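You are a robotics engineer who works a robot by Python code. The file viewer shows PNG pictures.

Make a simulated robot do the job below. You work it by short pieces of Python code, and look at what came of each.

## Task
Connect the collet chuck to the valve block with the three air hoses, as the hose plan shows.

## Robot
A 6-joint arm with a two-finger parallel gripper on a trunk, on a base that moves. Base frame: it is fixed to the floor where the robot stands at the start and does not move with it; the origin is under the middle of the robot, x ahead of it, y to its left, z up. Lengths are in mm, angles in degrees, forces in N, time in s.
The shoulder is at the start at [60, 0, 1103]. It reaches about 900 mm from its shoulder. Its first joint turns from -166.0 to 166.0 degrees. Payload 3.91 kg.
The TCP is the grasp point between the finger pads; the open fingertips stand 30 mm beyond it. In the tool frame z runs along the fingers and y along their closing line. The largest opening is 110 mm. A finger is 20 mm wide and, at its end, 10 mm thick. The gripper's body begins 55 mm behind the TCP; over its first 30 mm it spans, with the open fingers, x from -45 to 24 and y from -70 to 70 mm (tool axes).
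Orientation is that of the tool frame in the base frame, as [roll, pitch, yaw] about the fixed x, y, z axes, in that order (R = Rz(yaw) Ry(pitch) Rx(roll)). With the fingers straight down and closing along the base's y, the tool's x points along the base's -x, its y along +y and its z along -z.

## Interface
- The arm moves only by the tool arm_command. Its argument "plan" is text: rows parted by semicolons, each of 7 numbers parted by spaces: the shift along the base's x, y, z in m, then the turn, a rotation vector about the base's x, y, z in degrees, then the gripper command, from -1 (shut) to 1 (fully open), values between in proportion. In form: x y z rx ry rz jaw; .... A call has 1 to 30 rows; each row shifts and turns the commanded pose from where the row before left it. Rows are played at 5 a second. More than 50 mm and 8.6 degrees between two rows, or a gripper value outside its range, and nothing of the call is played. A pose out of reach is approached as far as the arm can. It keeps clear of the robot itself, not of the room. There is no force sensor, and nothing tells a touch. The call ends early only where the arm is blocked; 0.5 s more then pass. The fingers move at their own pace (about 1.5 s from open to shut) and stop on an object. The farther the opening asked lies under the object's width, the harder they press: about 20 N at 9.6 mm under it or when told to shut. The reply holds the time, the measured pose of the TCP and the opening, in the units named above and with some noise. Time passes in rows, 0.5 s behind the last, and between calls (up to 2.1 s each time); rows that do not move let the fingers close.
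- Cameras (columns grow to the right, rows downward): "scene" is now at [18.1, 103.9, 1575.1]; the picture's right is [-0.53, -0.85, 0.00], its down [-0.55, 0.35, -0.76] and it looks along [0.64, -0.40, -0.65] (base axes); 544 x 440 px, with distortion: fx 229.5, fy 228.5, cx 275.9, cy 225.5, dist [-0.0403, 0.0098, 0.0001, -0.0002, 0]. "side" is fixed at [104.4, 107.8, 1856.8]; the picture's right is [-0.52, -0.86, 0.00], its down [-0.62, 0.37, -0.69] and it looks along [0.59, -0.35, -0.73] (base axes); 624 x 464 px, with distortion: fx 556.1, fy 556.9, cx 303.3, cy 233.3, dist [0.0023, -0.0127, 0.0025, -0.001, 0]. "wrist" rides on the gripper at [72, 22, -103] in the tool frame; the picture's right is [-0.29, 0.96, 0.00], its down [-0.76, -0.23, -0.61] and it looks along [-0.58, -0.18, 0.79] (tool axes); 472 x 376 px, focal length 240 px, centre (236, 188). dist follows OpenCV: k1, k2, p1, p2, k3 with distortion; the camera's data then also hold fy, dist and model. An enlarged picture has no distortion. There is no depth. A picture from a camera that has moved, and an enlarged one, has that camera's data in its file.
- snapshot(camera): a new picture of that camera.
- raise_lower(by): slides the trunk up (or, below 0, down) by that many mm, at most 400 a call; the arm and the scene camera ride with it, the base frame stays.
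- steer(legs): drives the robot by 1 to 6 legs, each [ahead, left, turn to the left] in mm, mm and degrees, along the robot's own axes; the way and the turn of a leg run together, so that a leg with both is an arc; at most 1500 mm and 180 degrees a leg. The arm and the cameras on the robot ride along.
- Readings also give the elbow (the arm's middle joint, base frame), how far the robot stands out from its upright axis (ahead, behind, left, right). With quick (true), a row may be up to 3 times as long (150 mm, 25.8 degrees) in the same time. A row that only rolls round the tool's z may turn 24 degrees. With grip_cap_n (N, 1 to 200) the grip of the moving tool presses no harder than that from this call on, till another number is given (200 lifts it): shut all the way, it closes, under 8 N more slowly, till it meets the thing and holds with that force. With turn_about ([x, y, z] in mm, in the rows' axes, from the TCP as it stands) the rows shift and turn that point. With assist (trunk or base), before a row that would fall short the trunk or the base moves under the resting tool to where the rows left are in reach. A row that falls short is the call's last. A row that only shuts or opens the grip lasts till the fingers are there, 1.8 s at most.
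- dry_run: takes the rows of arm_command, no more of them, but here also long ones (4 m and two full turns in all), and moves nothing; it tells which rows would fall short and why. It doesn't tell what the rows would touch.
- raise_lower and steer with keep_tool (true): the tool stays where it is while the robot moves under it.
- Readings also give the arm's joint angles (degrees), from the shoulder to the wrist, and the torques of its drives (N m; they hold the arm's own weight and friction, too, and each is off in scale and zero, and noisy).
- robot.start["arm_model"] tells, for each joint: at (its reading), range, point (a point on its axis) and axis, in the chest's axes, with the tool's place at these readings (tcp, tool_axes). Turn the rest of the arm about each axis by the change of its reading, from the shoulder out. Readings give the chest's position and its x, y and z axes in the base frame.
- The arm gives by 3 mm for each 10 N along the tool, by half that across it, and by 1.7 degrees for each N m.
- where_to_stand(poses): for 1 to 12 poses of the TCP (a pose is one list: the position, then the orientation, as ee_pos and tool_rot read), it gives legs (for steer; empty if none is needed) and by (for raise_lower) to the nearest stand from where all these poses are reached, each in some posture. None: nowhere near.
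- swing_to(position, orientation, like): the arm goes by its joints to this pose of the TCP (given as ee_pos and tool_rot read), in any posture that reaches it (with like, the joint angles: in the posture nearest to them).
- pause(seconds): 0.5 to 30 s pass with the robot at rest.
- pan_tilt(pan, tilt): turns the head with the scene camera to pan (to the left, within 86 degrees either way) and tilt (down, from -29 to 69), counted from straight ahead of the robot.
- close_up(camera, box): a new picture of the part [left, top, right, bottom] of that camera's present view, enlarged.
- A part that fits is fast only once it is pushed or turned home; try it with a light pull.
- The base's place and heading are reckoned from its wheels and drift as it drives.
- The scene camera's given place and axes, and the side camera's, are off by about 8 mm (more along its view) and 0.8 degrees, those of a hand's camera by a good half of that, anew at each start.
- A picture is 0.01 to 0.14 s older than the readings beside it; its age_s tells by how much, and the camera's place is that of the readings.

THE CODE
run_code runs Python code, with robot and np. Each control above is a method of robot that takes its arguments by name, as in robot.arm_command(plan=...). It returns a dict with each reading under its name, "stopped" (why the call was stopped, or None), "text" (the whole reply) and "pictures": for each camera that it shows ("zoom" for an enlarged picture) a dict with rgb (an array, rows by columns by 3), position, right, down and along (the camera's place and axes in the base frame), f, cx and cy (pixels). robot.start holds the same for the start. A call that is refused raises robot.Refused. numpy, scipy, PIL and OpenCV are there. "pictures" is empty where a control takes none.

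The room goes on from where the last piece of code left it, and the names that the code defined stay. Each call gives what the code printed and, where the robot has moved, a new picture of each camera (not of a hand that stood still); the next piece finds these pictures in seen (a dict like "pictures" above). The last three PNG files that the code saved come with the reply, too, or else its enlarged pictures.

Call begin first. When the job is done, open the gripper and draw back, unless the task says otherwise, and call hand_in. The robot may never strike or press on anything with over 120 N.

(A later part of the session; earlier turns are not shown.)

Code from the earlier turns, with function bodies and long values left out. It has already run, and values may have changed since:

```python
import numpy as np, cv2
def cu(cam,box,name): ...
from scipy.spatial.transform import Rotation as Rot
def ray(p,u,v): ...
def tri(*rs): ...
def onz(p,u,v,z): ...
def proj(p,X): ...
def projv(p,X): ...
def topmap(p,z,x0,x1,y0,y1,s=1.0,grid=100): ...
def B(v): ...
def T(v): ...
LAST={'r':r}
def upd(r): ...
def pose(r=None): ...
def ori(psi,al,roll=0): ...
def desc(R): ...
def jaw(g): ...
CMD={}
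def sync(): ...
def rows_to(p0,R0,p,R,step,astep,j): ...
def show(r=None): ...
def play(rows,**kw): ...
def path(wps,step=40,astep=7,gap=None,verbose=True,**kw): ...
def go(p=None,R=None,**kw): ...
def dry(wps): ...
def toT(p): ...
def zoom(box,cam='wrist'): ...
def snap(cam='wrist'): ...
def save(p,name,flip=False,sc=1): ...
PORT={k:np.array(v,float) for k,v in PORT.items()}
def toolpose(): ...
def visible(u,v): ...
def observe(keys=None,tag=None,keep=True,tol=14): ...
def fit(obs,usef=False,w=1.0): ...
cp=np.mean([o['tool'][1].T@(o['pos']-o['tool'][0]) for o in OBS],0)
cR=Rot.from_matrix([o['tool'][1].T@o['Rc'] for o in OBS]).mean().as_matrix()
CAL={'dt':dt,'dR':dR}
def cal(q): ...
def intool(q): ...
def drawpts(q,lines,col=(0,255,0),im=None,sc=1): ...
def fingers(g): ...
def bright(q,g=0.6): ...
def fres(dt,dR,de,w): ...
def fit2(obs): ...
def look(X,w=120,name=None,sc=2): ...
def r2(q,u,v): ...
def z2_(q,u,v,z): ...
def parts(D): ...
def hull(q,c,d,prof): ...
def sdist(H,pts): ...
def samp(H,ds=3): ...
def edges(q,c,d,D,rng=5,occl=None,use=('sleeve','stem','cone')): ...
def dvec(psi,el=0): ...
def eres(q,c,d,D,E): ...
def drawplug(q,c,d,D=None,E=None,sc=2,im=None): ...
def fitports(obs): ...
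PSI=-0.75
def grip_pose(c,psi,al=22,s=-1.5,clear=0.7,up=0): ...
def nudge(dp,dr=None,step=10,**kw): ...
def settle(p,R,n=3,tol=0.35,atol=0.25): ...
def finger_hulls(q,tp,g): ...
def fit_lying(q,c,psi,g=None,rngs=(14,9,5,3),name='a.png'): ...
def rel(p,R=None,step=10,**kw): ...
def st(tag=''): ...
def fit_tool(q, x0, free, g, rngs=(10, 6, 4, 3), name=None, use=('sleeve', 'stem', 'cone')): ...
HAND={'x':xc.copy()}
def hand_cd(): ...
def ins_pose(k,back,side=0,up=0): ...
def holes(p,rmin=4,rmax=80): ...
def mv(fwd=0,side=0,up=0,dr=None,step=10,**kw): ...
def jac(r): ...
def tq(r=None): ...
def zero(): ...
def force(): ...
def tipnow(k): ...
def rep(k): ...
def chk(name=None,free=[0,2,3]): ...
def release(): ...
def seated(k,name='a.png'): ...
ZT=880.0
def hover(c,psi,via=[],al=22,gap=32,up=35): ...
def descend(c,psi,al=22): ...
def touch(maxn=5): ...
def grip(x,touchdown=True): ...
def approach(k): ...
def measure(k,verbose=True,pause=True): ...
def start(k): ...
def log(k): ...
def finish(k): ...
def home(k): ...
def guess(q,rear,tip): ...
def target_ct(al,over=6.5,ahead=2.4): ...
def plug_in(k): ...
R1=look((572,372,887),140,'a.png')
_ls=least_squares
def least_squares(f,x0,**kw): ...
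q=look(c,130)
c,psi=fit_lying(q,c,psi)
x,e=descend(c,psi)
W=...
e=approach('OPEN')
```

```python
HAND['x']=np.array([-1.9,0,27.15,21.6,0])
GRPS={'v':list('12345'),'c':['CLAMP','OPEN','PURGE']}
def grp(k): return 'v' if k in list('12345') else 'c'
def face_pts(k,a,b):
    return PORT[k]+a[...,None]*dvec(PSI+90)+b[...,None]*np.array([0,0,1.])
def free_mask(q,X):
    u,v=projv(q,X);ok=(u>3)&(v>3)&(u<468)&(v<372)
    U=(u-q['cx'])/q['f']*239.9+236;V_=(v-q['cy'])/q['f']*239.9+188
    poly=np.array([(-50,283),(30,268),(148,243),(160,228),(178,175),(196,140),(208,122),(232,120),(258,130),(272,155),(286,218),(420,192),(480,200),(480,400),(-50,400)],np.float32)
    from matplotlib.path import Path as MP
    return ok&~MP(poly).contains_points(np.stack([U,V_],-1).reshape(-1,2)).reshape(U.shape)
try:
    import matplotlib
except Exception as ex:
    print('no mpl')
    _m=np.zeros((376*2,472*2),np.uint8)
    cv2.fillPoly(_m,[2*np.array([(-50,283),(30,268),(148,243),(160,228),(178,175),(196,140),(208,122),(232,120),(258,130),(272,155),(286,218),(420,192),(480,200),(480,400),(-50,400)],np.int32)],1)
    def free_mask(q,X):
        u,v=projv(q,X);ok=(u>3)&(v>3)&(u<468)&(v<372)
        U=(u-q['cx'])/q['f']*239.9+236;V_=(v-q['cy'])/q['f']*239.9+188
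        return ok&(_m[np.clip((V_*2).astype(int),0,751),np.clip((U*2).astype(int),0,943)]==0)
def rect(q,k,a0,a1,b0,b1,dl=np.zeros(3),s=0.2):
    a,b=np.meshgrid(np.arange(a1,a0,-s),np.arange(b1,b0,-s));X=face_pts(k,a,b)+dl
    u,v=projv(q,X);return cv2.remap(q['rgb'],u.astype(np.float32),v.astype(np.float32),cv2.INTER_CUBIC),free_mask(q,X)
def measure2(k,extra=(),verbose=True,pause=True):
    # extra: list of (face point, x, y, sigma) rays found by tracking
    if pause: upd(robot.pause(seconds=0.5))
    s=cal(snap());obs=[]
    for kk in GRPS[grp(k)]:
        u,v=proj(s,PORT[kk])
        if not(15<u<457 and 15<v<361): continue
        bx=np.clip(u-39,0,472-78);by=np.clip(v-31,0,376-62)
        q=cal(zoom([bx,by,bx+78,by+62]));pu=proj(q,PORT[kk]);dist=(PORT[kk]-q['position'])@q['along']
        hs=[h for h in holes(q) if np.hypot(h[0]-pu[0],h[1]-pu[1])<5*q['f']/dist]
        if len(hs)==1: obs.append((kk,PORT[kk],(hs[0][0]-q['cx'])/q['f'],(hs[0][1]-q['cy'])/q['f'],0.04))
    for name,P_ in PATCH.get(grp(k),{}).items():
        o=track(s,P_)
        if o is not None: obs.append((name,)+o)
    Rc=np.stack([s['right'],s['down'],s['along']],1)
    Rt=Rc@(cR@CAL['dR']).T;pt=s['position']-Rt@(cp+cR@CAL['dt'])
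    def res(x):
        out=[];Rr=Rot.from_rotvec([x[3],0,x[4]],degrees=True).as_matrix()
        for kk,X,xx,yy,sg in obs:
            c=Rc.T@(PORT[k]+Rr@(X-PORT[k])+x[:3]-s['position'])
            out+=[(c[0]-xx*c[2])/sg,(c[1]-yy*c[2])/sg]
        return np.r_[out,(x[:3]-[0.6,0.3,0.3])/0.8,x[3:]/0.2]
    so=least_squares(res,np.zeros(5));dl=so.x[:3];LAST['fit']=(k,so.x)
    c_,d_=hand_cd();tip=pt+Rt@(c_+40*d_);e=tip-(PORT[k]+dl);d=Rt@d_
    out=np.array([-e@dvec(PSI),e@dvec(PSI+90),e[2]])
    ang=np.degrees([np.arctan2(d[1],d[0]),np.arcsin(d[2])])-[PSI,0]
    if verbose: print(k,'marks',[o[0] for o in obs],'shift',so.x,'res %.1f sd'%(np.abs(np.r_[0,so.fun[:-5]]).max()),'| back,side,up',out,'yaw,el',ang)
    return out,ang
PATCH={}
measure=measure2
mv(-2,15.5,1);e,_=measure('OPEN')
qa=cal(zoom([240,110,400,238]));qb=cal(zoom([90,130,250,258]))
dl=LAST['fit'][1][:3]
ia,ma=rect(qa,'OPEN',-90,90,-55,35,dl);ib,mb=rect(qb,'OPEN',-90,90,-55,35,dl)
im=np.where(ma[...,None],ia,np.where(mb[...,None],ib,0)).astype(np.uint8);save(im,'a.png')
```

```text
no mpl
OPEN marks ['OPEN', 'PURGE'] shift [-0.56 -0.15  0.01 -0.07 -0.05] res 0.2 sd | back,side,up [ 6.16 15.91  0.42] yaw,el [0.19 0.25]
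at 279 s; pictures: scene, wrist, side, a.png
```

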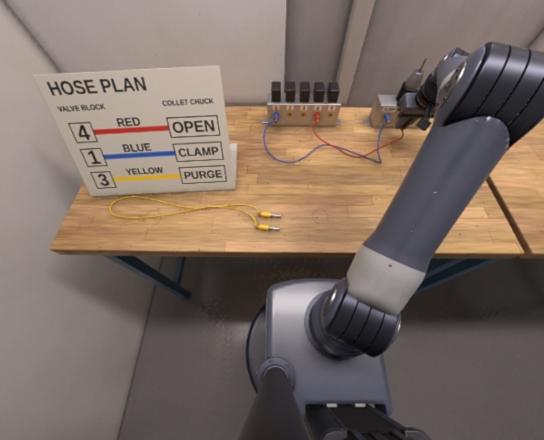

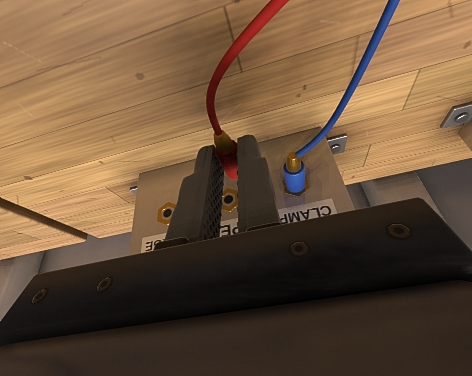

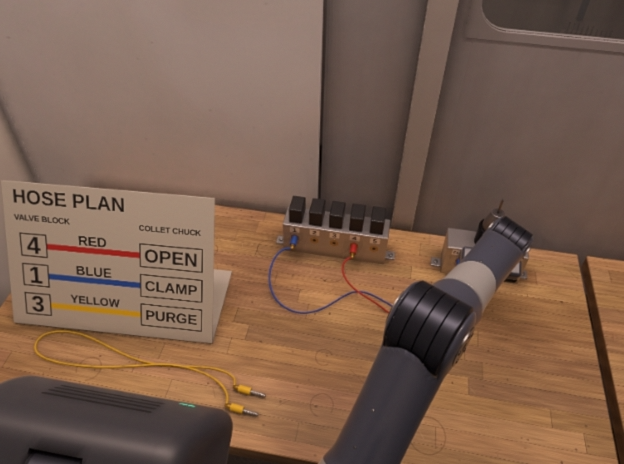

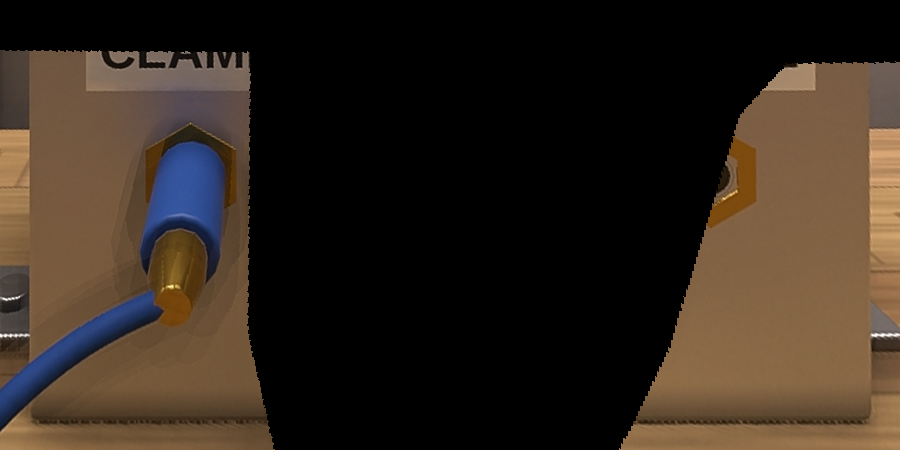

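```python
def grayf(im): 
    g=im.astype(np.float32).mean(2);return cv2.GaussianBlur(g,(0,0),1.0)-cv2.GaussianBlur(g,(0,0),8)
def pzoom(s,X):
    u,v=proj(s,X)
    if not(15<u<457 and 15<v<361): return None
    bx=np.clip(u-45,0,472-90);by=np.clip(v-36,0,376-72);return cal(zoom([bx,by,bx+90,by+72]))
def addpatch(name,k,a0,a1,b0,b1,sg):
    s=cal(snap());Xc=face_pts(k,np.array((a0+a1)/2),np.array((b0+b1)/2))
    kk,x=LAST['fit'];Rr=Rot.from_rotvec([x[3],0,x[4]],degrees=True).as_matrix();dl=PORT[kk]+Rr@(Xc-PORT[kk])+x[:3]-Xc
    q=pzoom(s,Xc);im,m=rect(q,k,a0,a1,b0,b1,dl);print(name,m.mean())
    PATCH.setdefault(grp(k),{})[name]=dict(k=k,box=(a0,a1,b0,b1),im=im,Xc=Xc,sg=sg)
def track(s,P_,M=3.0):
    a0,a1,b0,b1=P_['box'];k=P_['k']
    a,b=np.meshgrid(np.linspace(a0,a1,6),np.linspace(b0,b1,6))
    if free_mask(s,face_pts(k,a,b)).mean()<0.9: return None
    q=pzoom(s,P_['Xc'])
    if q is None: return None
    im,m=rect(q,k,a0-M,a1+M,b0-M,b1+M)
    cc=cv2.matchTemplate(cv2.GaussianBlur(im.astype(np.float32).mean(2),(0,0),1),cv2.GaussianBlur(P_['im'].astype(np.float32).mean(2),(0,0),1),cv2.TM_CCOEFF_NORMED)
    _,mx,_,(j,i)=cv2.minMaxLoc(cc)
    if mx<0.85 or not(0<i<cc.shape[0]-1 and 0<j<cc.shape[1]-1): return None
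    sub=lambda l,c,r:0.5*(l-r)/(l-2*c+r)
    da=M-(j+sub(*cc[i,j-1:j+2]))*0.2;db=M-(i+sub(*cc[i-1:i+2,j]))*0.2
    X=P_['Xc']+da*dvec(PSI+90)+[0,0,db];u,v=proj(q,X)
    return P_['Xc'],(u-q['cx'])/q['f'],(v-q['cy'])/q['f'],P_['sg']
addpatch('lblC','OPEN',52,76,14.5,24,0.08)
addpatch('cornerR','OPEN',-87,-77,-52,-43,0.15)
e,_=measure('OPEN')
mv(e[0]-4,-e[1],-e[2]);e,_=measure('OPEN')
```

```text
lblC 1.0
cornerR 1.0
OPEN marks ['OPEN', 'PURGE', 'lblC', 'cornerR'] shift [-0.51 -0.21 -0.06 -0.07 -0.05] res 0.2 sd | back,side,up [ 6.29 15.89  0.59] yaw,el [0.19 0.25]
OPEN marks ['lblC', 'cornerR'] shift [ 0.09 -0.77  0.72 -0.11 -0.04] res 0.3 sd | back,side,up [ 4.13 -0.21  0.37] yaw,el [0.28 0.24]
at 281 s; pictures: scene, wrist, side, 889_zoom.png, 890_zoom.png, 891_zoom.png
```

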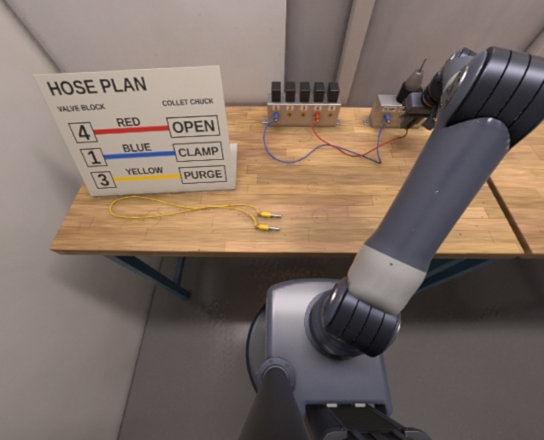

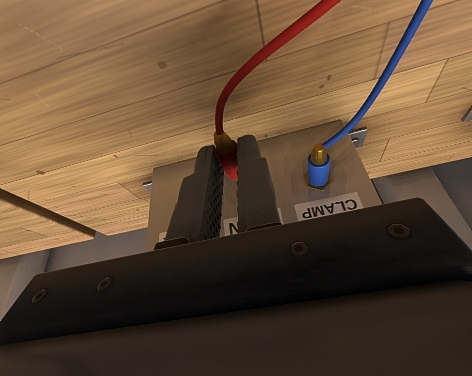

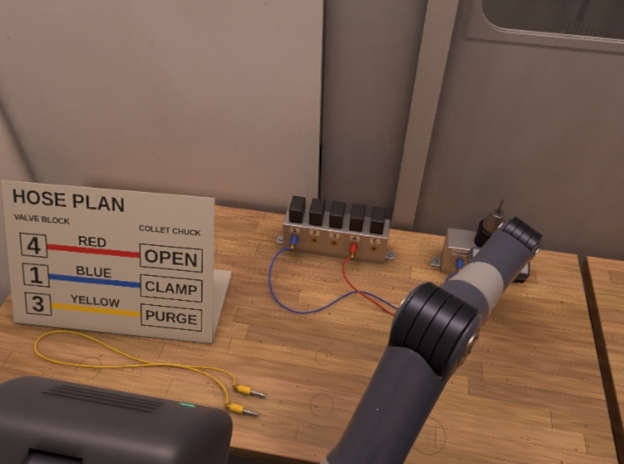

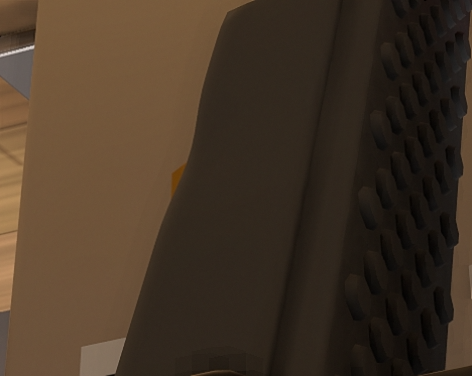

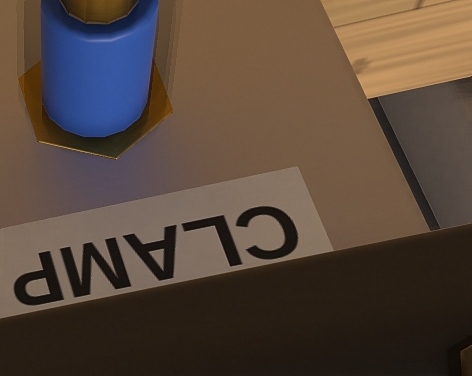

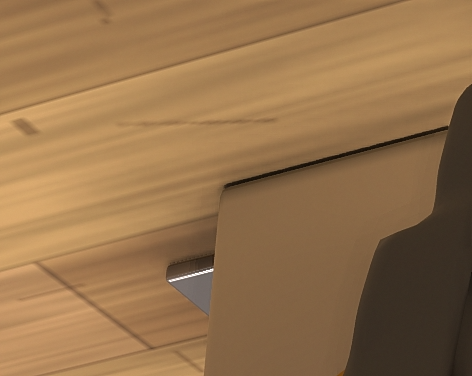

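```python
plug_in('OPEN')
```

```text
OPEN marks ['lblC', 'cornerR'] shift [ 0.1  -0.77  0.7  -0.11 -0.04] res 0.3 sd | back,side,up [ 4.14 -0.21  0.4 ] yaw,el [0.28 0.24]
tip [ 0.96  0.36 -0.07] F [ 0.4 -0.2 -0.1] lag [ 1.4  0.5 -0. ] ori [-0.44 21.9  -0.09] gap 12.9
tip [-0.93 -0.52  0.13] F [ 1.6  1.4 -2.2] lag [ 2.   1.2 -0.2] ori [-0.57 21.9  -0.19] gap 12.9
tip [-3.9  -0.43  0.43] F [ 0.8  1.  -1.7] lag [ 1.5  1.2 -0.5] ori [-0.54 21.9  -0.09] gap 12.9
tip [-6.44 -0.16  0.52] F [ 1.4  2.  -2.1] lag [ 1.5  0.7 -0.5] ori [-0.77 22.   -0.19] gap 12.9
OPEN marks ['lblC', 'cornerR'] shift [-0.05 -0.45 -0.19 -0.14  0.01] res 0.2 sd | back,side,up [-5.88  0.23  0.7 ] yaw,el [0.11 0.48]
in tool [-2.16  0.   27.39 20.92  0.  ] tip [-39.53   0.    41.68] med 0.32 59
(8.7:2) (8.0:3) (11.7:3) (14.0:3) (14.0:3) (14.6:5) (16.0:8) (18.3:13) (20.3:10) (22.5:10) (25.2:9) (26.5:9) (28.6:11) (28.6:19) 
depth 27.58 side 0.08 up 0.30 F [18.9 -1.6 -0.7]
in tool [-2.06  0.   27.45 20.95  0.  ] tip [-39.42   0.    41.75] med 0.42 57
depth 27.49 side 0.10 up 0.63 F [-6.8 -1.2 -0.5]
in tool [-2.11  0.   27.42 20.65  0.  ] tip [-39.54   0.    41.52] med 0.40 59
depth 27.59 side 0.04 up 0.32 F [16.2 -3.2 -0.9]
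depth 27.49 side 0.09 up 0.52 F [ 1.5 -1.  -0.5]
pos [ 800.33 -104.31  997.2 ] ori [-10.36  21.6    0.09] gap 69.9 q [27.0, 43.0, 0.0, 54.4, 7.3, 62.0, -19.6] stop None err [-1.46 -2.94 -0.03]
at 307 s; pictures: scene, wrist, side, a.png, b.png
```

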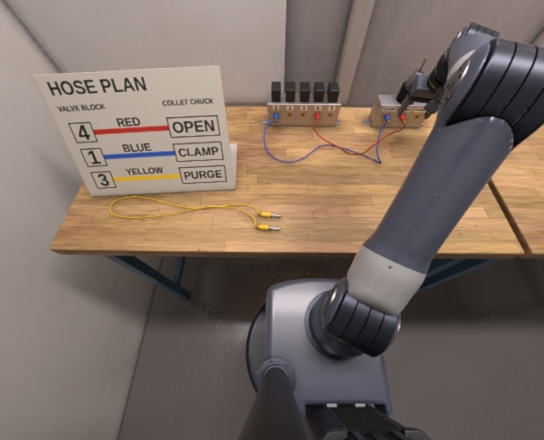

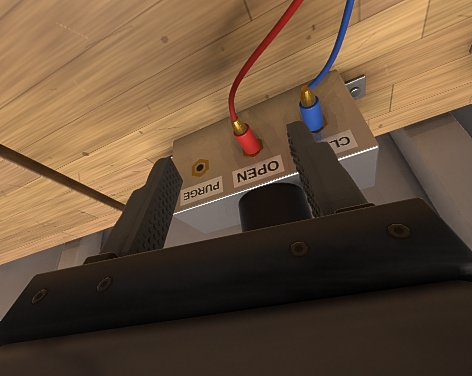

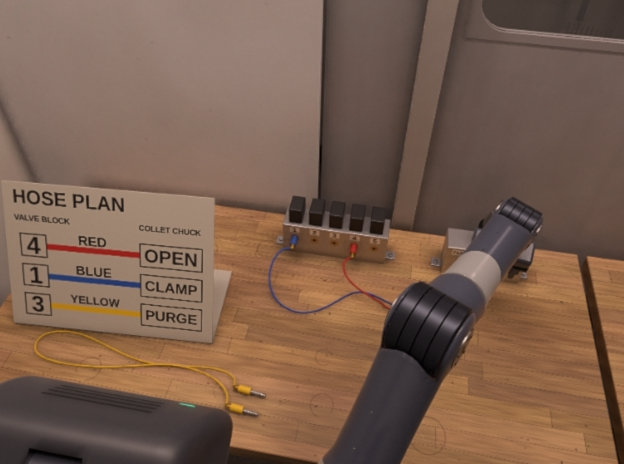

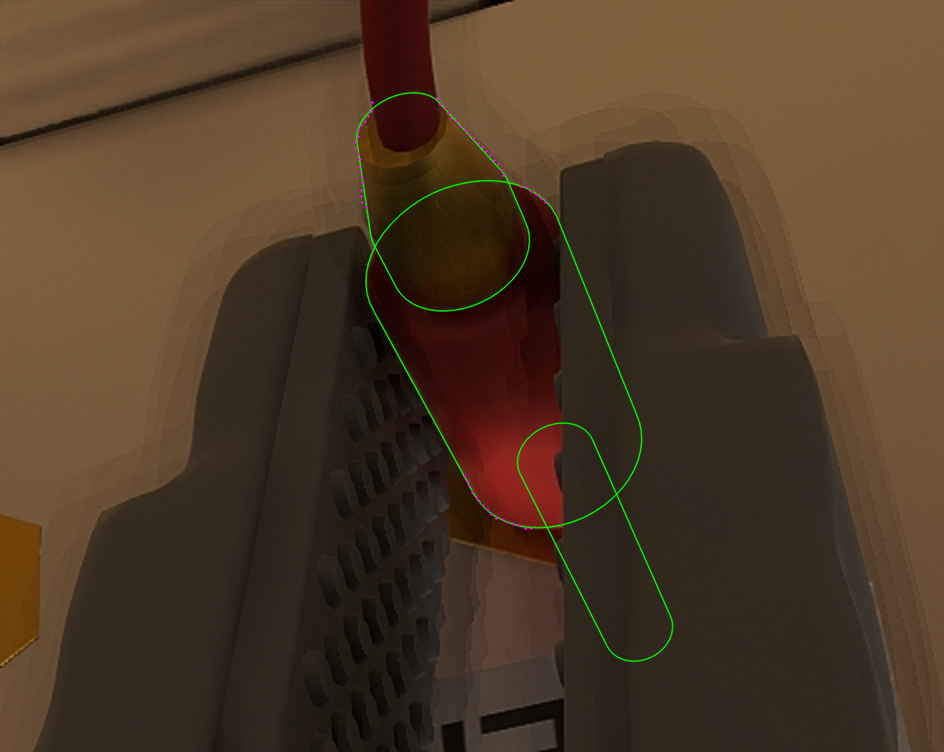

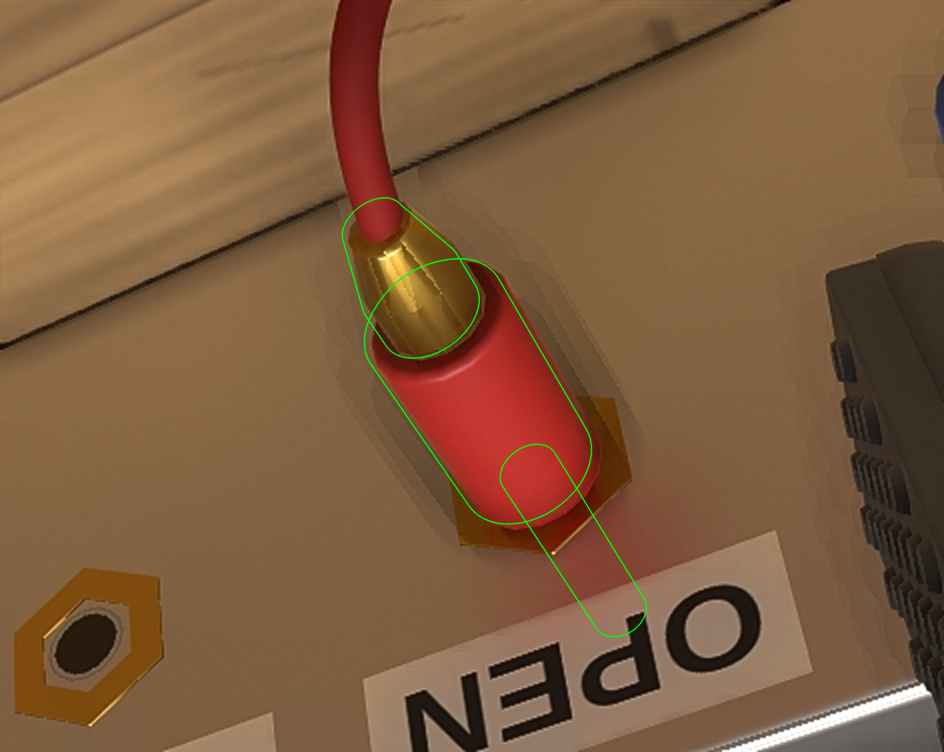

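```python
sync()
W=[((720,-80,1020),ori(-5,22)),((600,150,1030),ori(-45,20)),((490,300,1010),ori(-90,18)),((478,350,990),ori(-95,20))]
dry(W+[grip_pose((455,340,887),-97),grip_pose((495,335,887),-97)])
path(W,gap=70)
Y0=look((475,330,887),150,'a.png')
```

```text
every row is in reach
pos [479.79 347.96 989.4 ] ori [-94.9   20.3    0.28] gap 69.9 q [-45.6, 13.6, 0.0, 98.7, -13.2, 83.6, 143.2] stop None err [ 1.79 -2.04 -0.6 ]
at 312 s; pictures: scene, wrist, side, a.png
```

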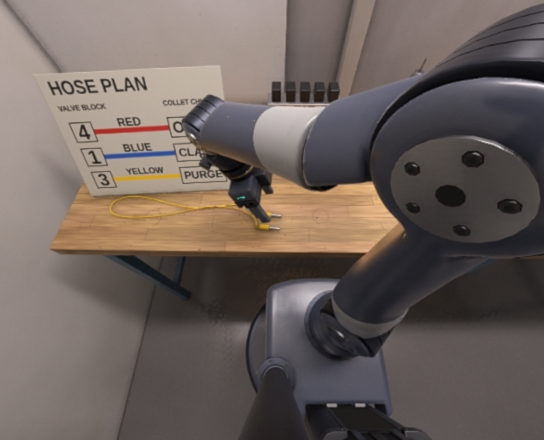

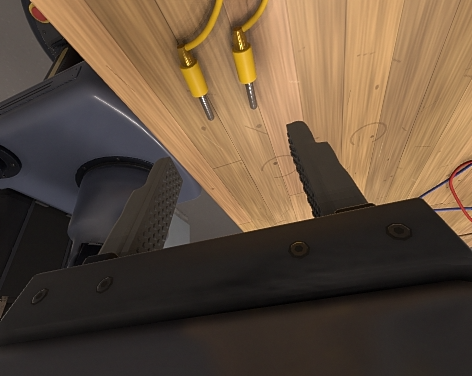

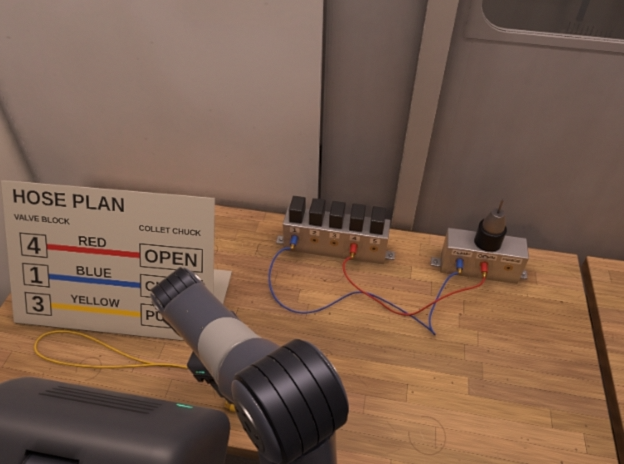

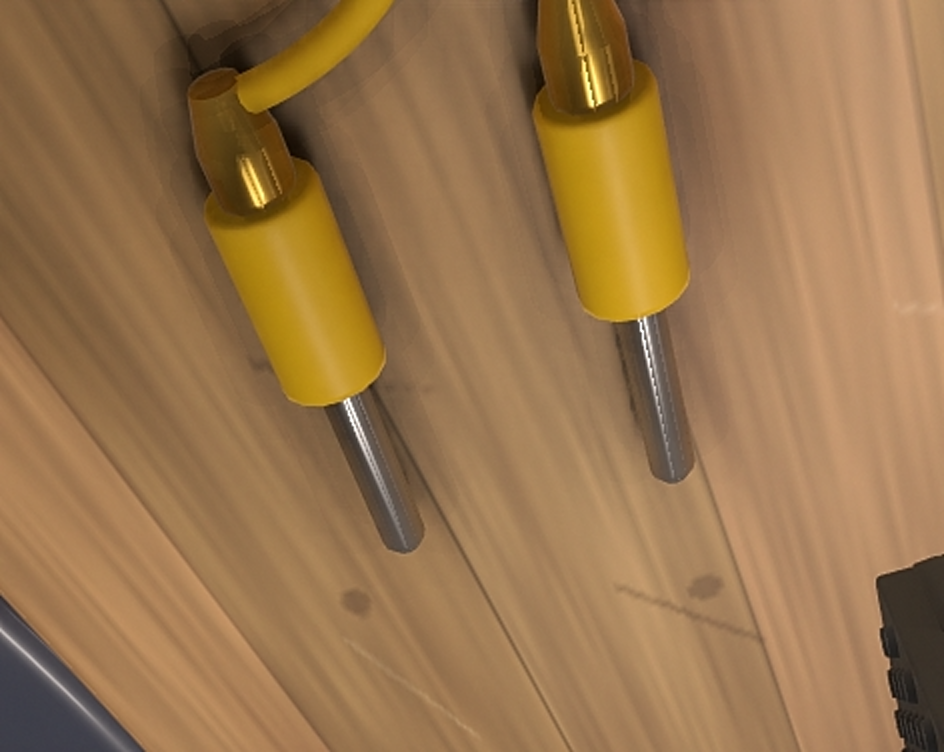

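```python
c,psi=fit_lying(Y0,*guess(Y0,(213,85),(405,540)),name=None)
c,psi=hover(c,psi)
x,e=descend(c,psi)
if np.linalg.norm(e)<2: grip(x)
```

```text
len 64.27793582049905
plug [460.67 350.13 886.83] -96.84794920184413 med 0.343751463247969 169
every row is in reach
pos [462.82 359.89 944.5 ] ori [-96.61  22.4    0.46] gap 31.6 q [-49.2, 18.1, 0.0, 102.3, -13.0, 78.3, 150.1] stop None err [ 0.75 -1.94 -2.76]
plug [460.36 349.11 886.83] -96.81637799930921 med 0.3665922842714764 184
in tool [ 2.71  1.06 32.24 22.2   0.27] tip [-34.32   1.25  47.35] med 0.26 215
  to go [ 1.17  1.   -5.93] tq [0.51, -11.78, -0.3, -5.26, -0.25, 0.42, 0.07]
in tool [-0.5   0.41 27.43 22.2   0.26] tip [-37.53   0.6   42.55] med 0.28 209
  to go [ 0.41 -0.06 -0.26] tq [0.57, -11.86, -0.33, -5.17, -0.22, 0.41, 0.07]
  z 912.3 F [ 0.6 -0.7 -1.7]
  z 911.2 F [ 0.1 -0.1 -1. ]
  z 911.2 F [ 0.9 -3.3 -5.7]
in tool [-0.89 -0.01 26.26 22.2   0.24] tip [-37.93   0.16  41.37] med 0.26 205
gap 12.5
in tool [-1.62  0.   27.26 22.2   0.  ] tip [-38.65   0.    42.38] med 0.71 58
in tool [-1.94  0.   27.6  21.29  0.  ] tip [-39.21   0.    42.13] med 0.44 56
at 319 s; pictures: scene, wrist, side, a.png, b.png
```

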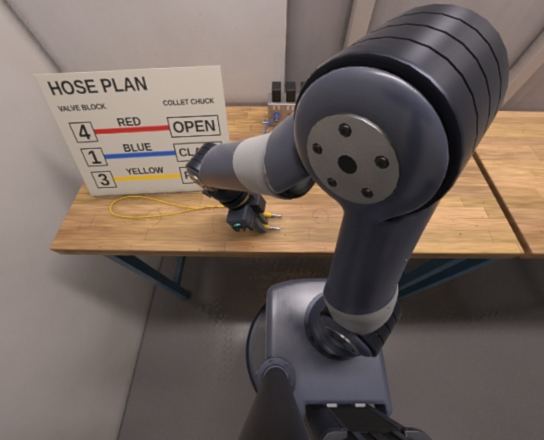

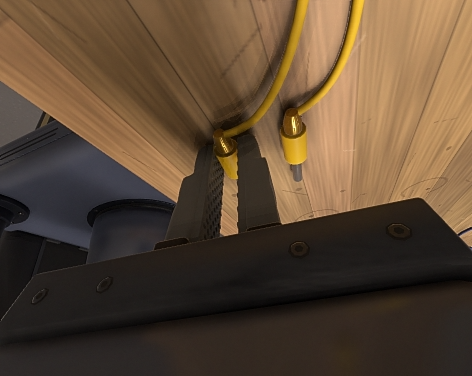

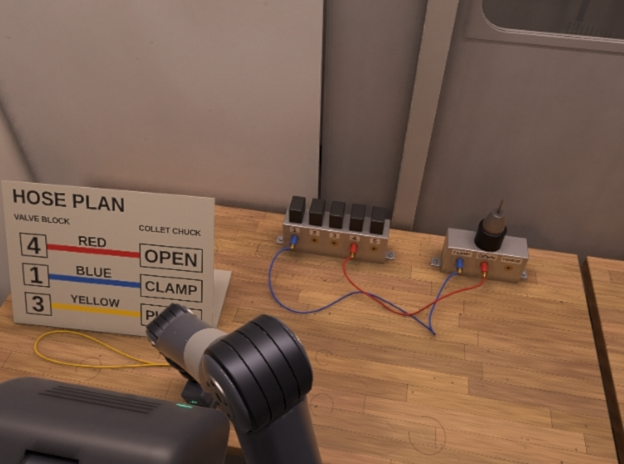

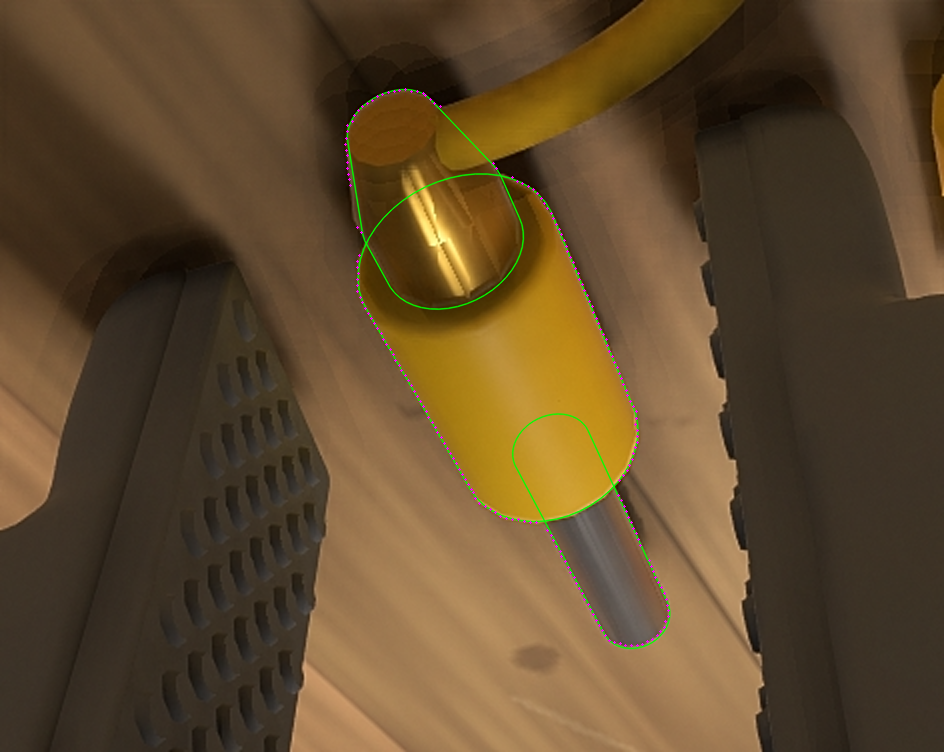

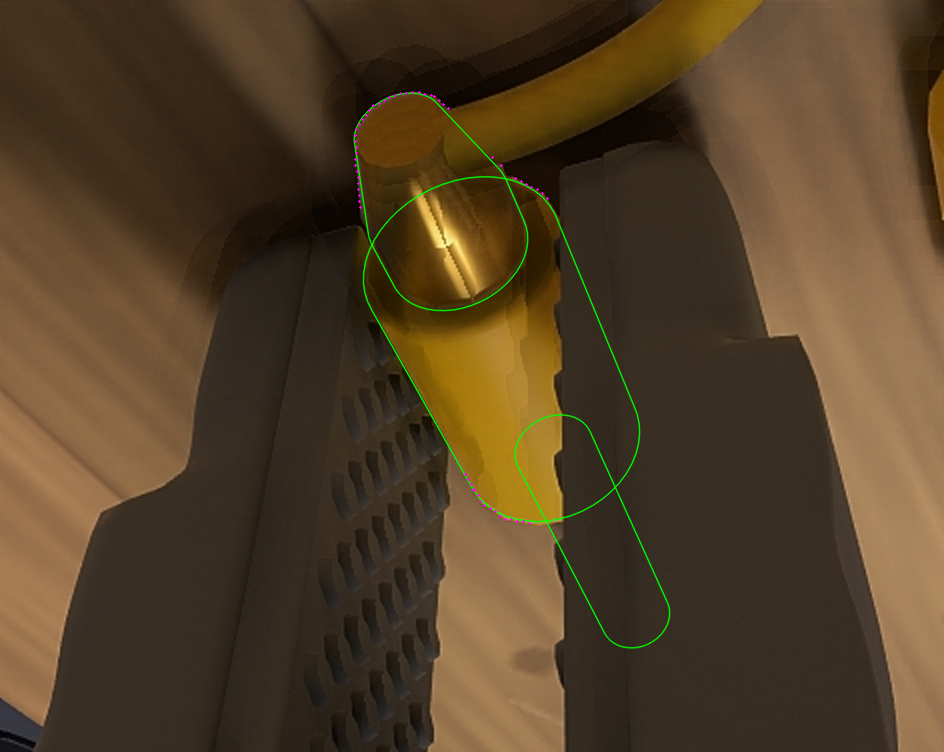

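```python
nudge([0,0,25],step=8,verbose=False);st();chk();
W=[(CMD['p']+[10,-10,60],None),((555,290,995),ori(-90,22)),((570,120,985),ori(-75,22)),((570,-60,975),ori(-55,22))]
path(W,step=18,astep=4)
chk('b.png')
```

```text
pos [463.48 361.55 935.9 ] cmd-err [ 1.36 -1.21 -0.7 ] ori [-97.06  22.3    0.09] tq [0.65, -11.33, -0.28, -5.68, -0.27, 0.52, 0.04] gap 12.5
in tool [-1.97  0.   27.62 21.47  0.  ] tip [-39.19   0.    42.26] med 0.30 58
pos [569.9  -58.14 972.8 ] ori [-55.02  22.2    0.19] gap 12.5 q [28.5, 12.0, 0.0, 104.0, -13.4, 44.5, 33.9] stop None err [-0.1   1.86 -2.2 ]
in tool [-1.95  0.   27.69 21.39  0.  ] tip [-39.2    0.    42.28] med 0.45 57
at 328 s; pictures: scene, wrist, side, b.png
```

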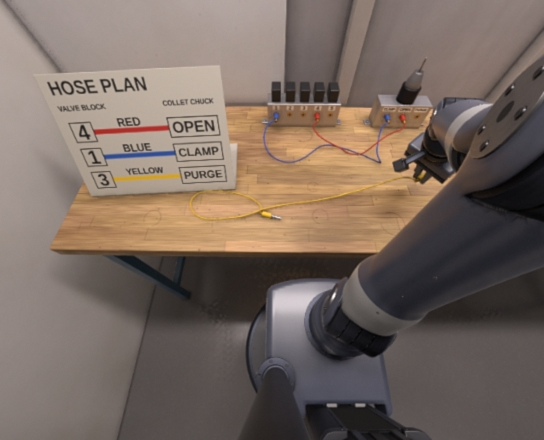

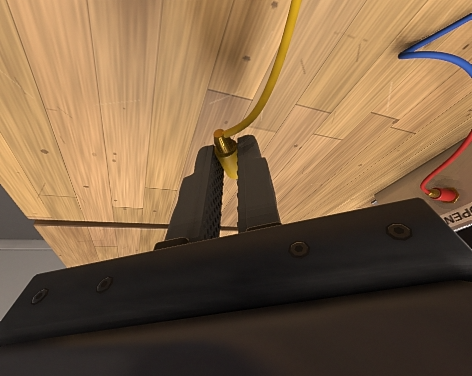

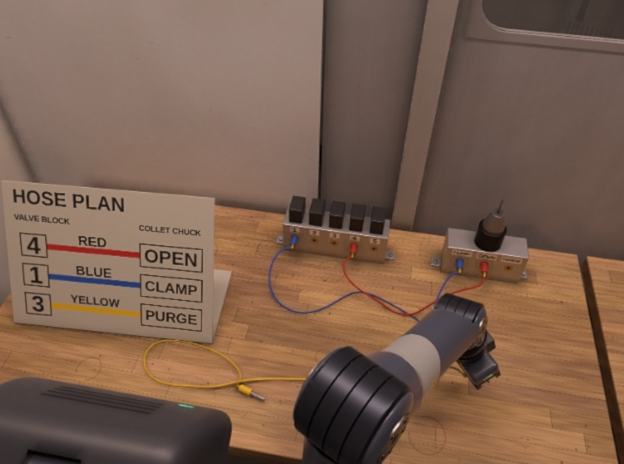

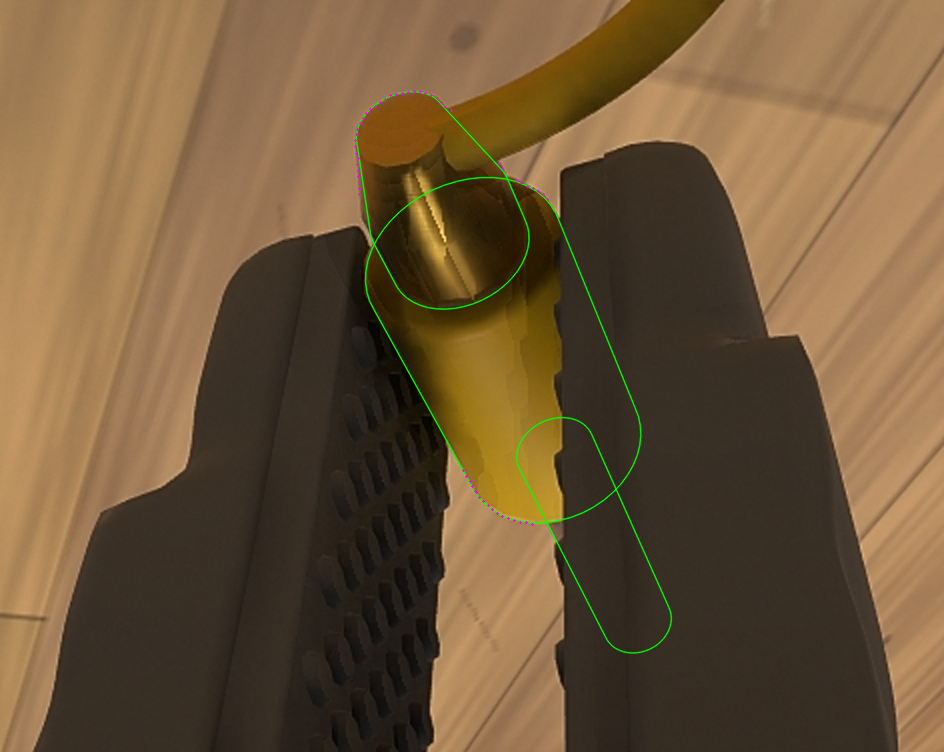

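```python
HAND['x']=np.array([-1.85,0,27.5,21.8,0])
W=[((690,-20,990),ori(-35,22)),((770,70,995),ori(-15,22)),((775,230,995),ori(0,22)),ins_pose('3',30,14.5,3)]
path(W,step=18,astep=4)
chk('b.png',[0,2]);chk()
e=approach('3')
```

```text
pos [781.76 242.62 956.6 ] ori [-0.66 21.9   0.09] gap 12.5 q [-9.7, 33.3, 0.0, 77.6, -4.8, 47.4, 12.3] stop None err [ 1.79 -0.25 -0.65]
in tool [-1.78  0.   27.45 21.8   0.  ] tip [-38.92   0.    42.3 ] med 0.56 59
in tool [-1.92  0.   27.58 21.37  0.  ] tip [-39.17   0.    42.16] med 0.43 60
3 marks ['2', '3', '5'] shift [ 0.36  0.26  0.4  -0.14  0.02] res 0.1 sd | back,side,up [ 6.83 14.54 -0.01] yaw,el [0.08 0.2 ]
3 marks ['2', '5'] shift [ 1.11  0.73 -0.33 -0.06  0.11] res 0.1 sd | back,side,up [ 4.46 -0.18 -0.36] yaw,el [0.14 0.1 ]
at 338 s; pictures: scene, wrist, side, b.png
```

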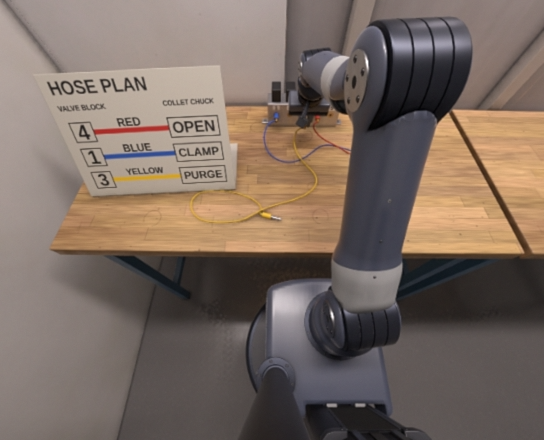

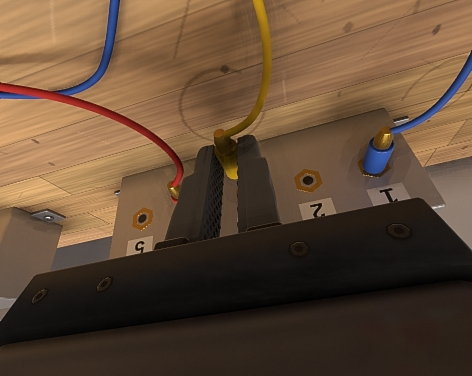

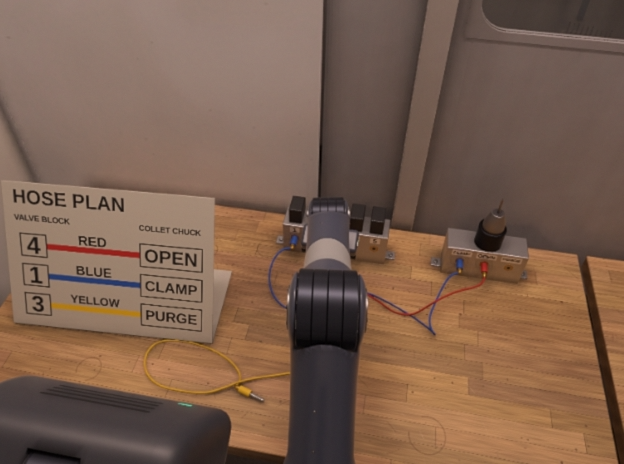

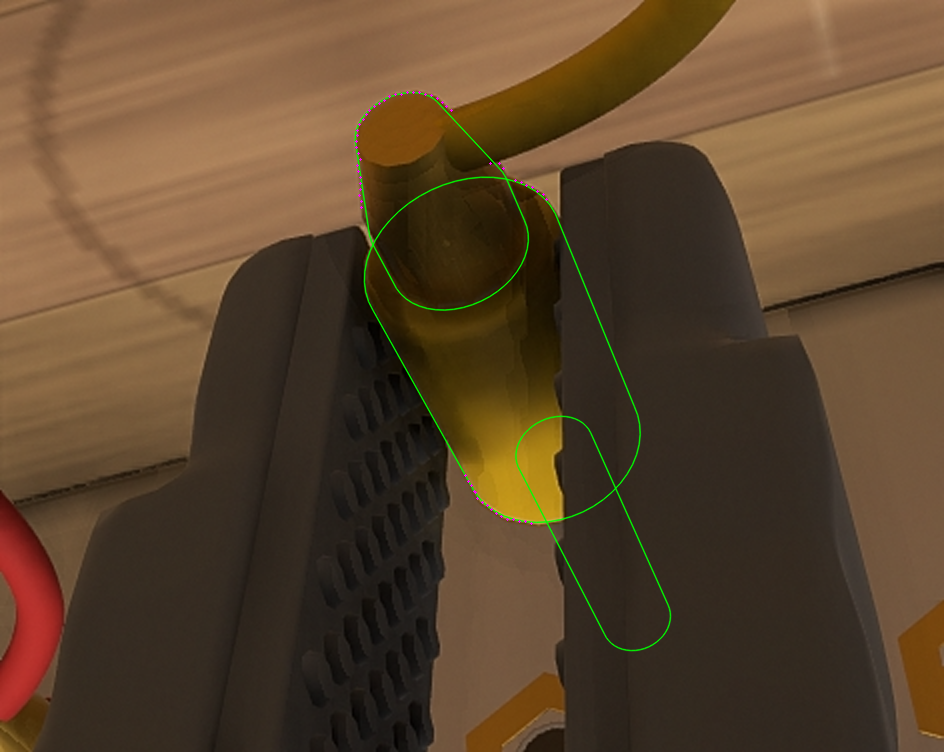

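```python
plug_in('3')
```

```text
3 marks ['2', '5'] shift [ 1.09  0.68 -0.37 -0.06  0.11] res 0.1 sd | back,side,up [ 4.43 -0.11 -0.3 ] yaw,el [0.15 0.11]
tip [ 0.06 -0.98  0.23] F [-0.4 -0.3  0.7] lag [-0.8  1.3  0.9] ori [-0.76 22.1   0.09] gap 12.5
tip [-0.73  1.2   0.33] F [ 2.6  0.7 -2.2] lag [ 0.8 -0.9  0.8] ori [-0.66 22.1   0.09] gap 12.5
tip [-3.18  0.62  0.23] F [ 1.2 -1.3 -2.3] lag [ 0.9 -0.1  0.9] ori [-0.52 22.1   0.19] gap 12.5
tip [-6.2   0.14 -0.27] F [ 0.8 -1.5 -1.8] lag [0.4 0.4 1.4] ori [-0.52 22.1   0.19] gap 12.5
3 marks ['2', '5'] shift [ 1.1   1.34  0.66 -0.01  0.05] res 0.0 sd | back,side,up [-5.64  0.03  0.62] yaw,el [0.17 0.36]
in tool [-1.94  0.   27.62 21.43  0.  ] tip [-39.17   0.    42.23] med 0.35 57
(8.4:2) (9.8:3) (11.8:4) (13.0:3) (15.9:3) (16.4:4) (16.7:7) (18.6:10) (19.0:10) (22.6:9) (24.3:9) (27.3:9) (29.4:10) (29.4:13) (29.4:19) 
depth 28.32 side -0.01 up 0.09 F [18.5 -1.7 -0.8]
in tool [-1.58  0.   27.33 21.7   0.  ] tip [-38.74   0.    42.12] med 0.27 58
depth 28.21 side -0.05 up 0.34 F [-7.  -3.9  2. ]
in tool [-1.61  0.   27.3  21.58  0.  ] tip [-38.8    0.    42.02] med 0.36 59
depth 28.42 side -0.04 up -0.04 F [15.8 -2.1 -1. ]
depth 28.23 side -0.04 up 0.26 F [ 1.7 -3.4 -0.3]
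pos [804.8 226.6 997.3] ori [-9.69 22.2   0.28] gap 69.6 q [-8.8, 34.2, 0.0, 68.9, -7.8, 55.8, 21.3] stop None err [-0.53 -1.89 -1.69]
at 365 s; pictures: scene, wrist, side, a.png, b.png
```

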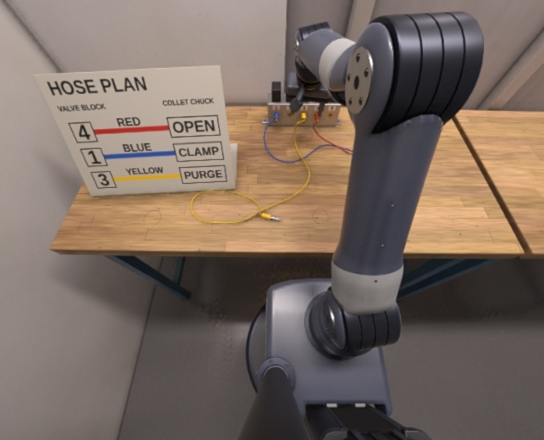

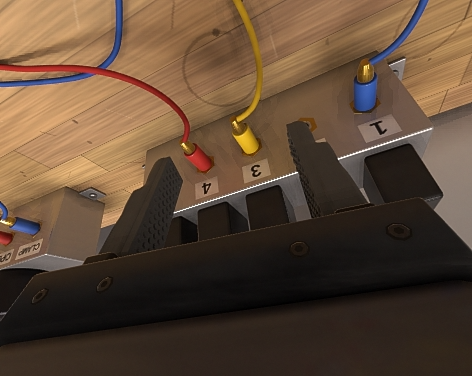

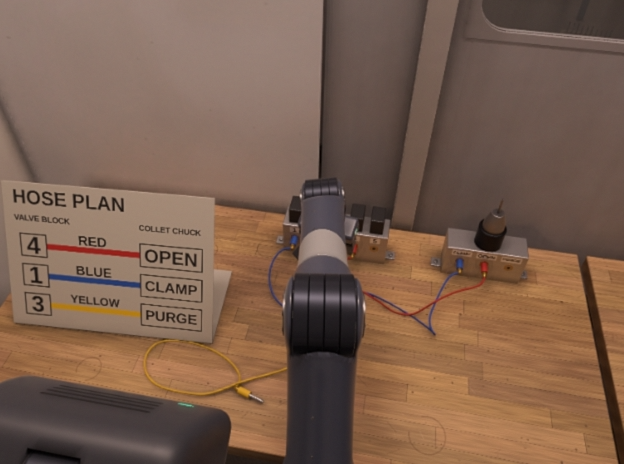

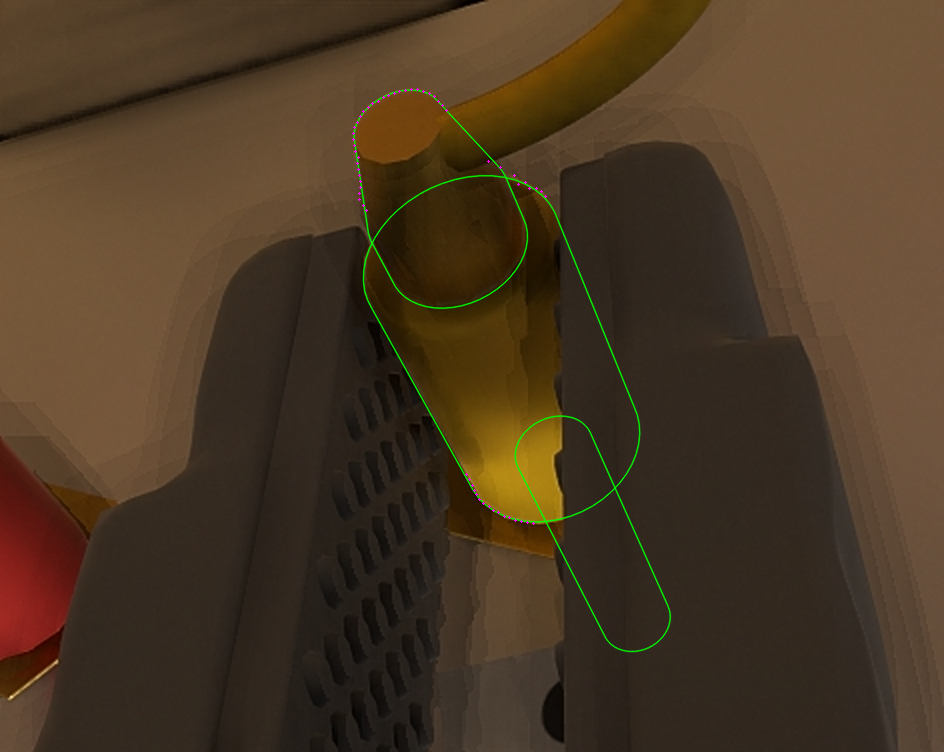

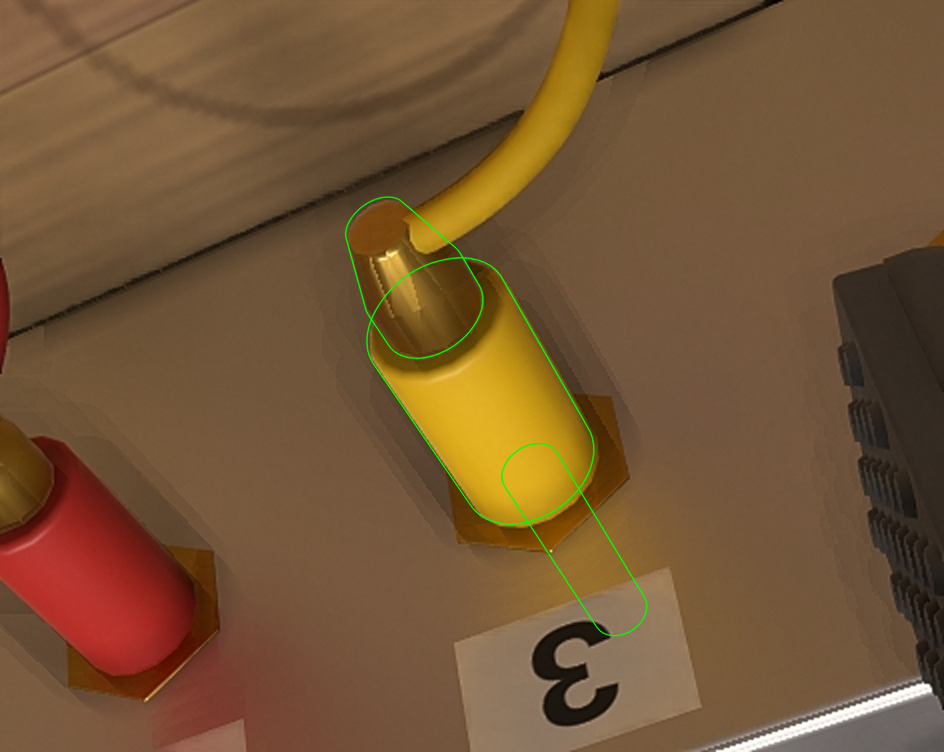

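```python
sync()
W=[((720,220,1020),ori(-20,22)),((600,260,1020),ori(-60,20)),((510,330,1000),ori(-95,20)),((500,370,985),ori(-105,20))]
dry(W+[grip_pose((493,345,887),-110)])
path(W,gap=60)
Y1=look((495,345,887),170,'a.png')
```

```text
every row is in reach
pos [500.49 368.62 985.8 ] ori [-105.23   20.3     0.19] gap 59.8 q [-43.8, 19.1, 0.0, 92.2, -10.6, 86.2, 150.8] stop None err [ 0.49 -1.38  0.8 ]
at 370 s; pictures: scene, wrist, side, a.png
```

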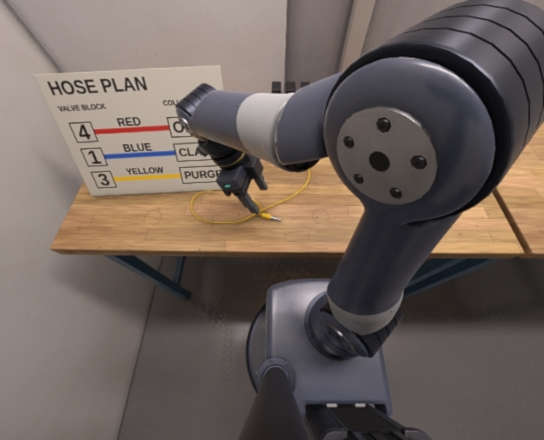

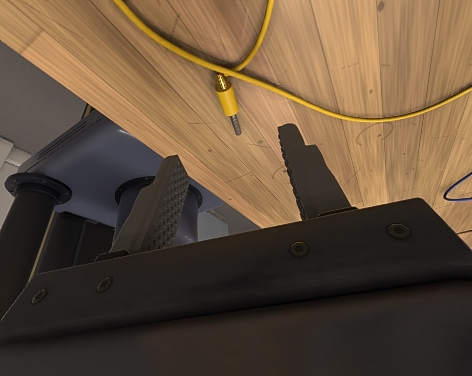

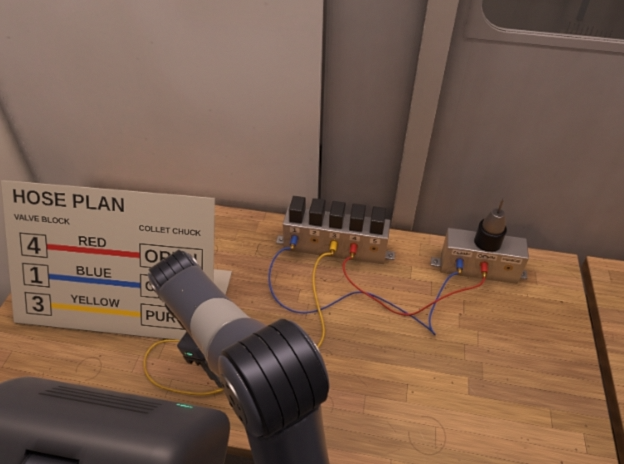

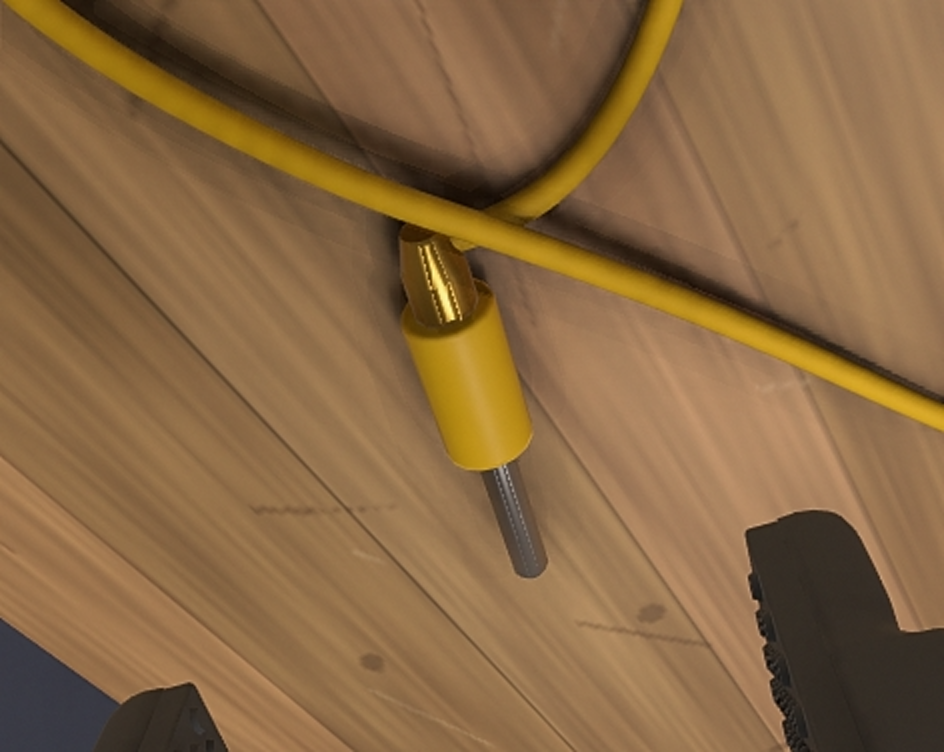

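```python
c,psi=fit_lying(Y1,*guess(Y1,(418,230),(531,566)),name='a.png')
for uv in [(300,178),(420,226),(500,254),(560,276),(620,297),(700,328),(800,372)]:
    X=z2_(Y1,*uv,ZT+8)-c;print(uv,'along %.1f left %.1f'%(X@dvec(psi),X@dvec(psi+90)))
```

```text
len 64.18130045411209
plug [494.59 344.45 886.83] -106.86053218699709 med 0.20372466375695808 127
(300, 178) along -36.2 left -12.3
(420, 226) along -25.6 left 0.3
(500, 254) along -18.6 left 9.4
(560, 276) along -12.9 left 16.5
(620, 297) along -7.2 left 24.0
(700, 328) along 1.3 left 34.3
(800, 372) along 13.6 left 48.1
at 370 s; pictures: a.png
```

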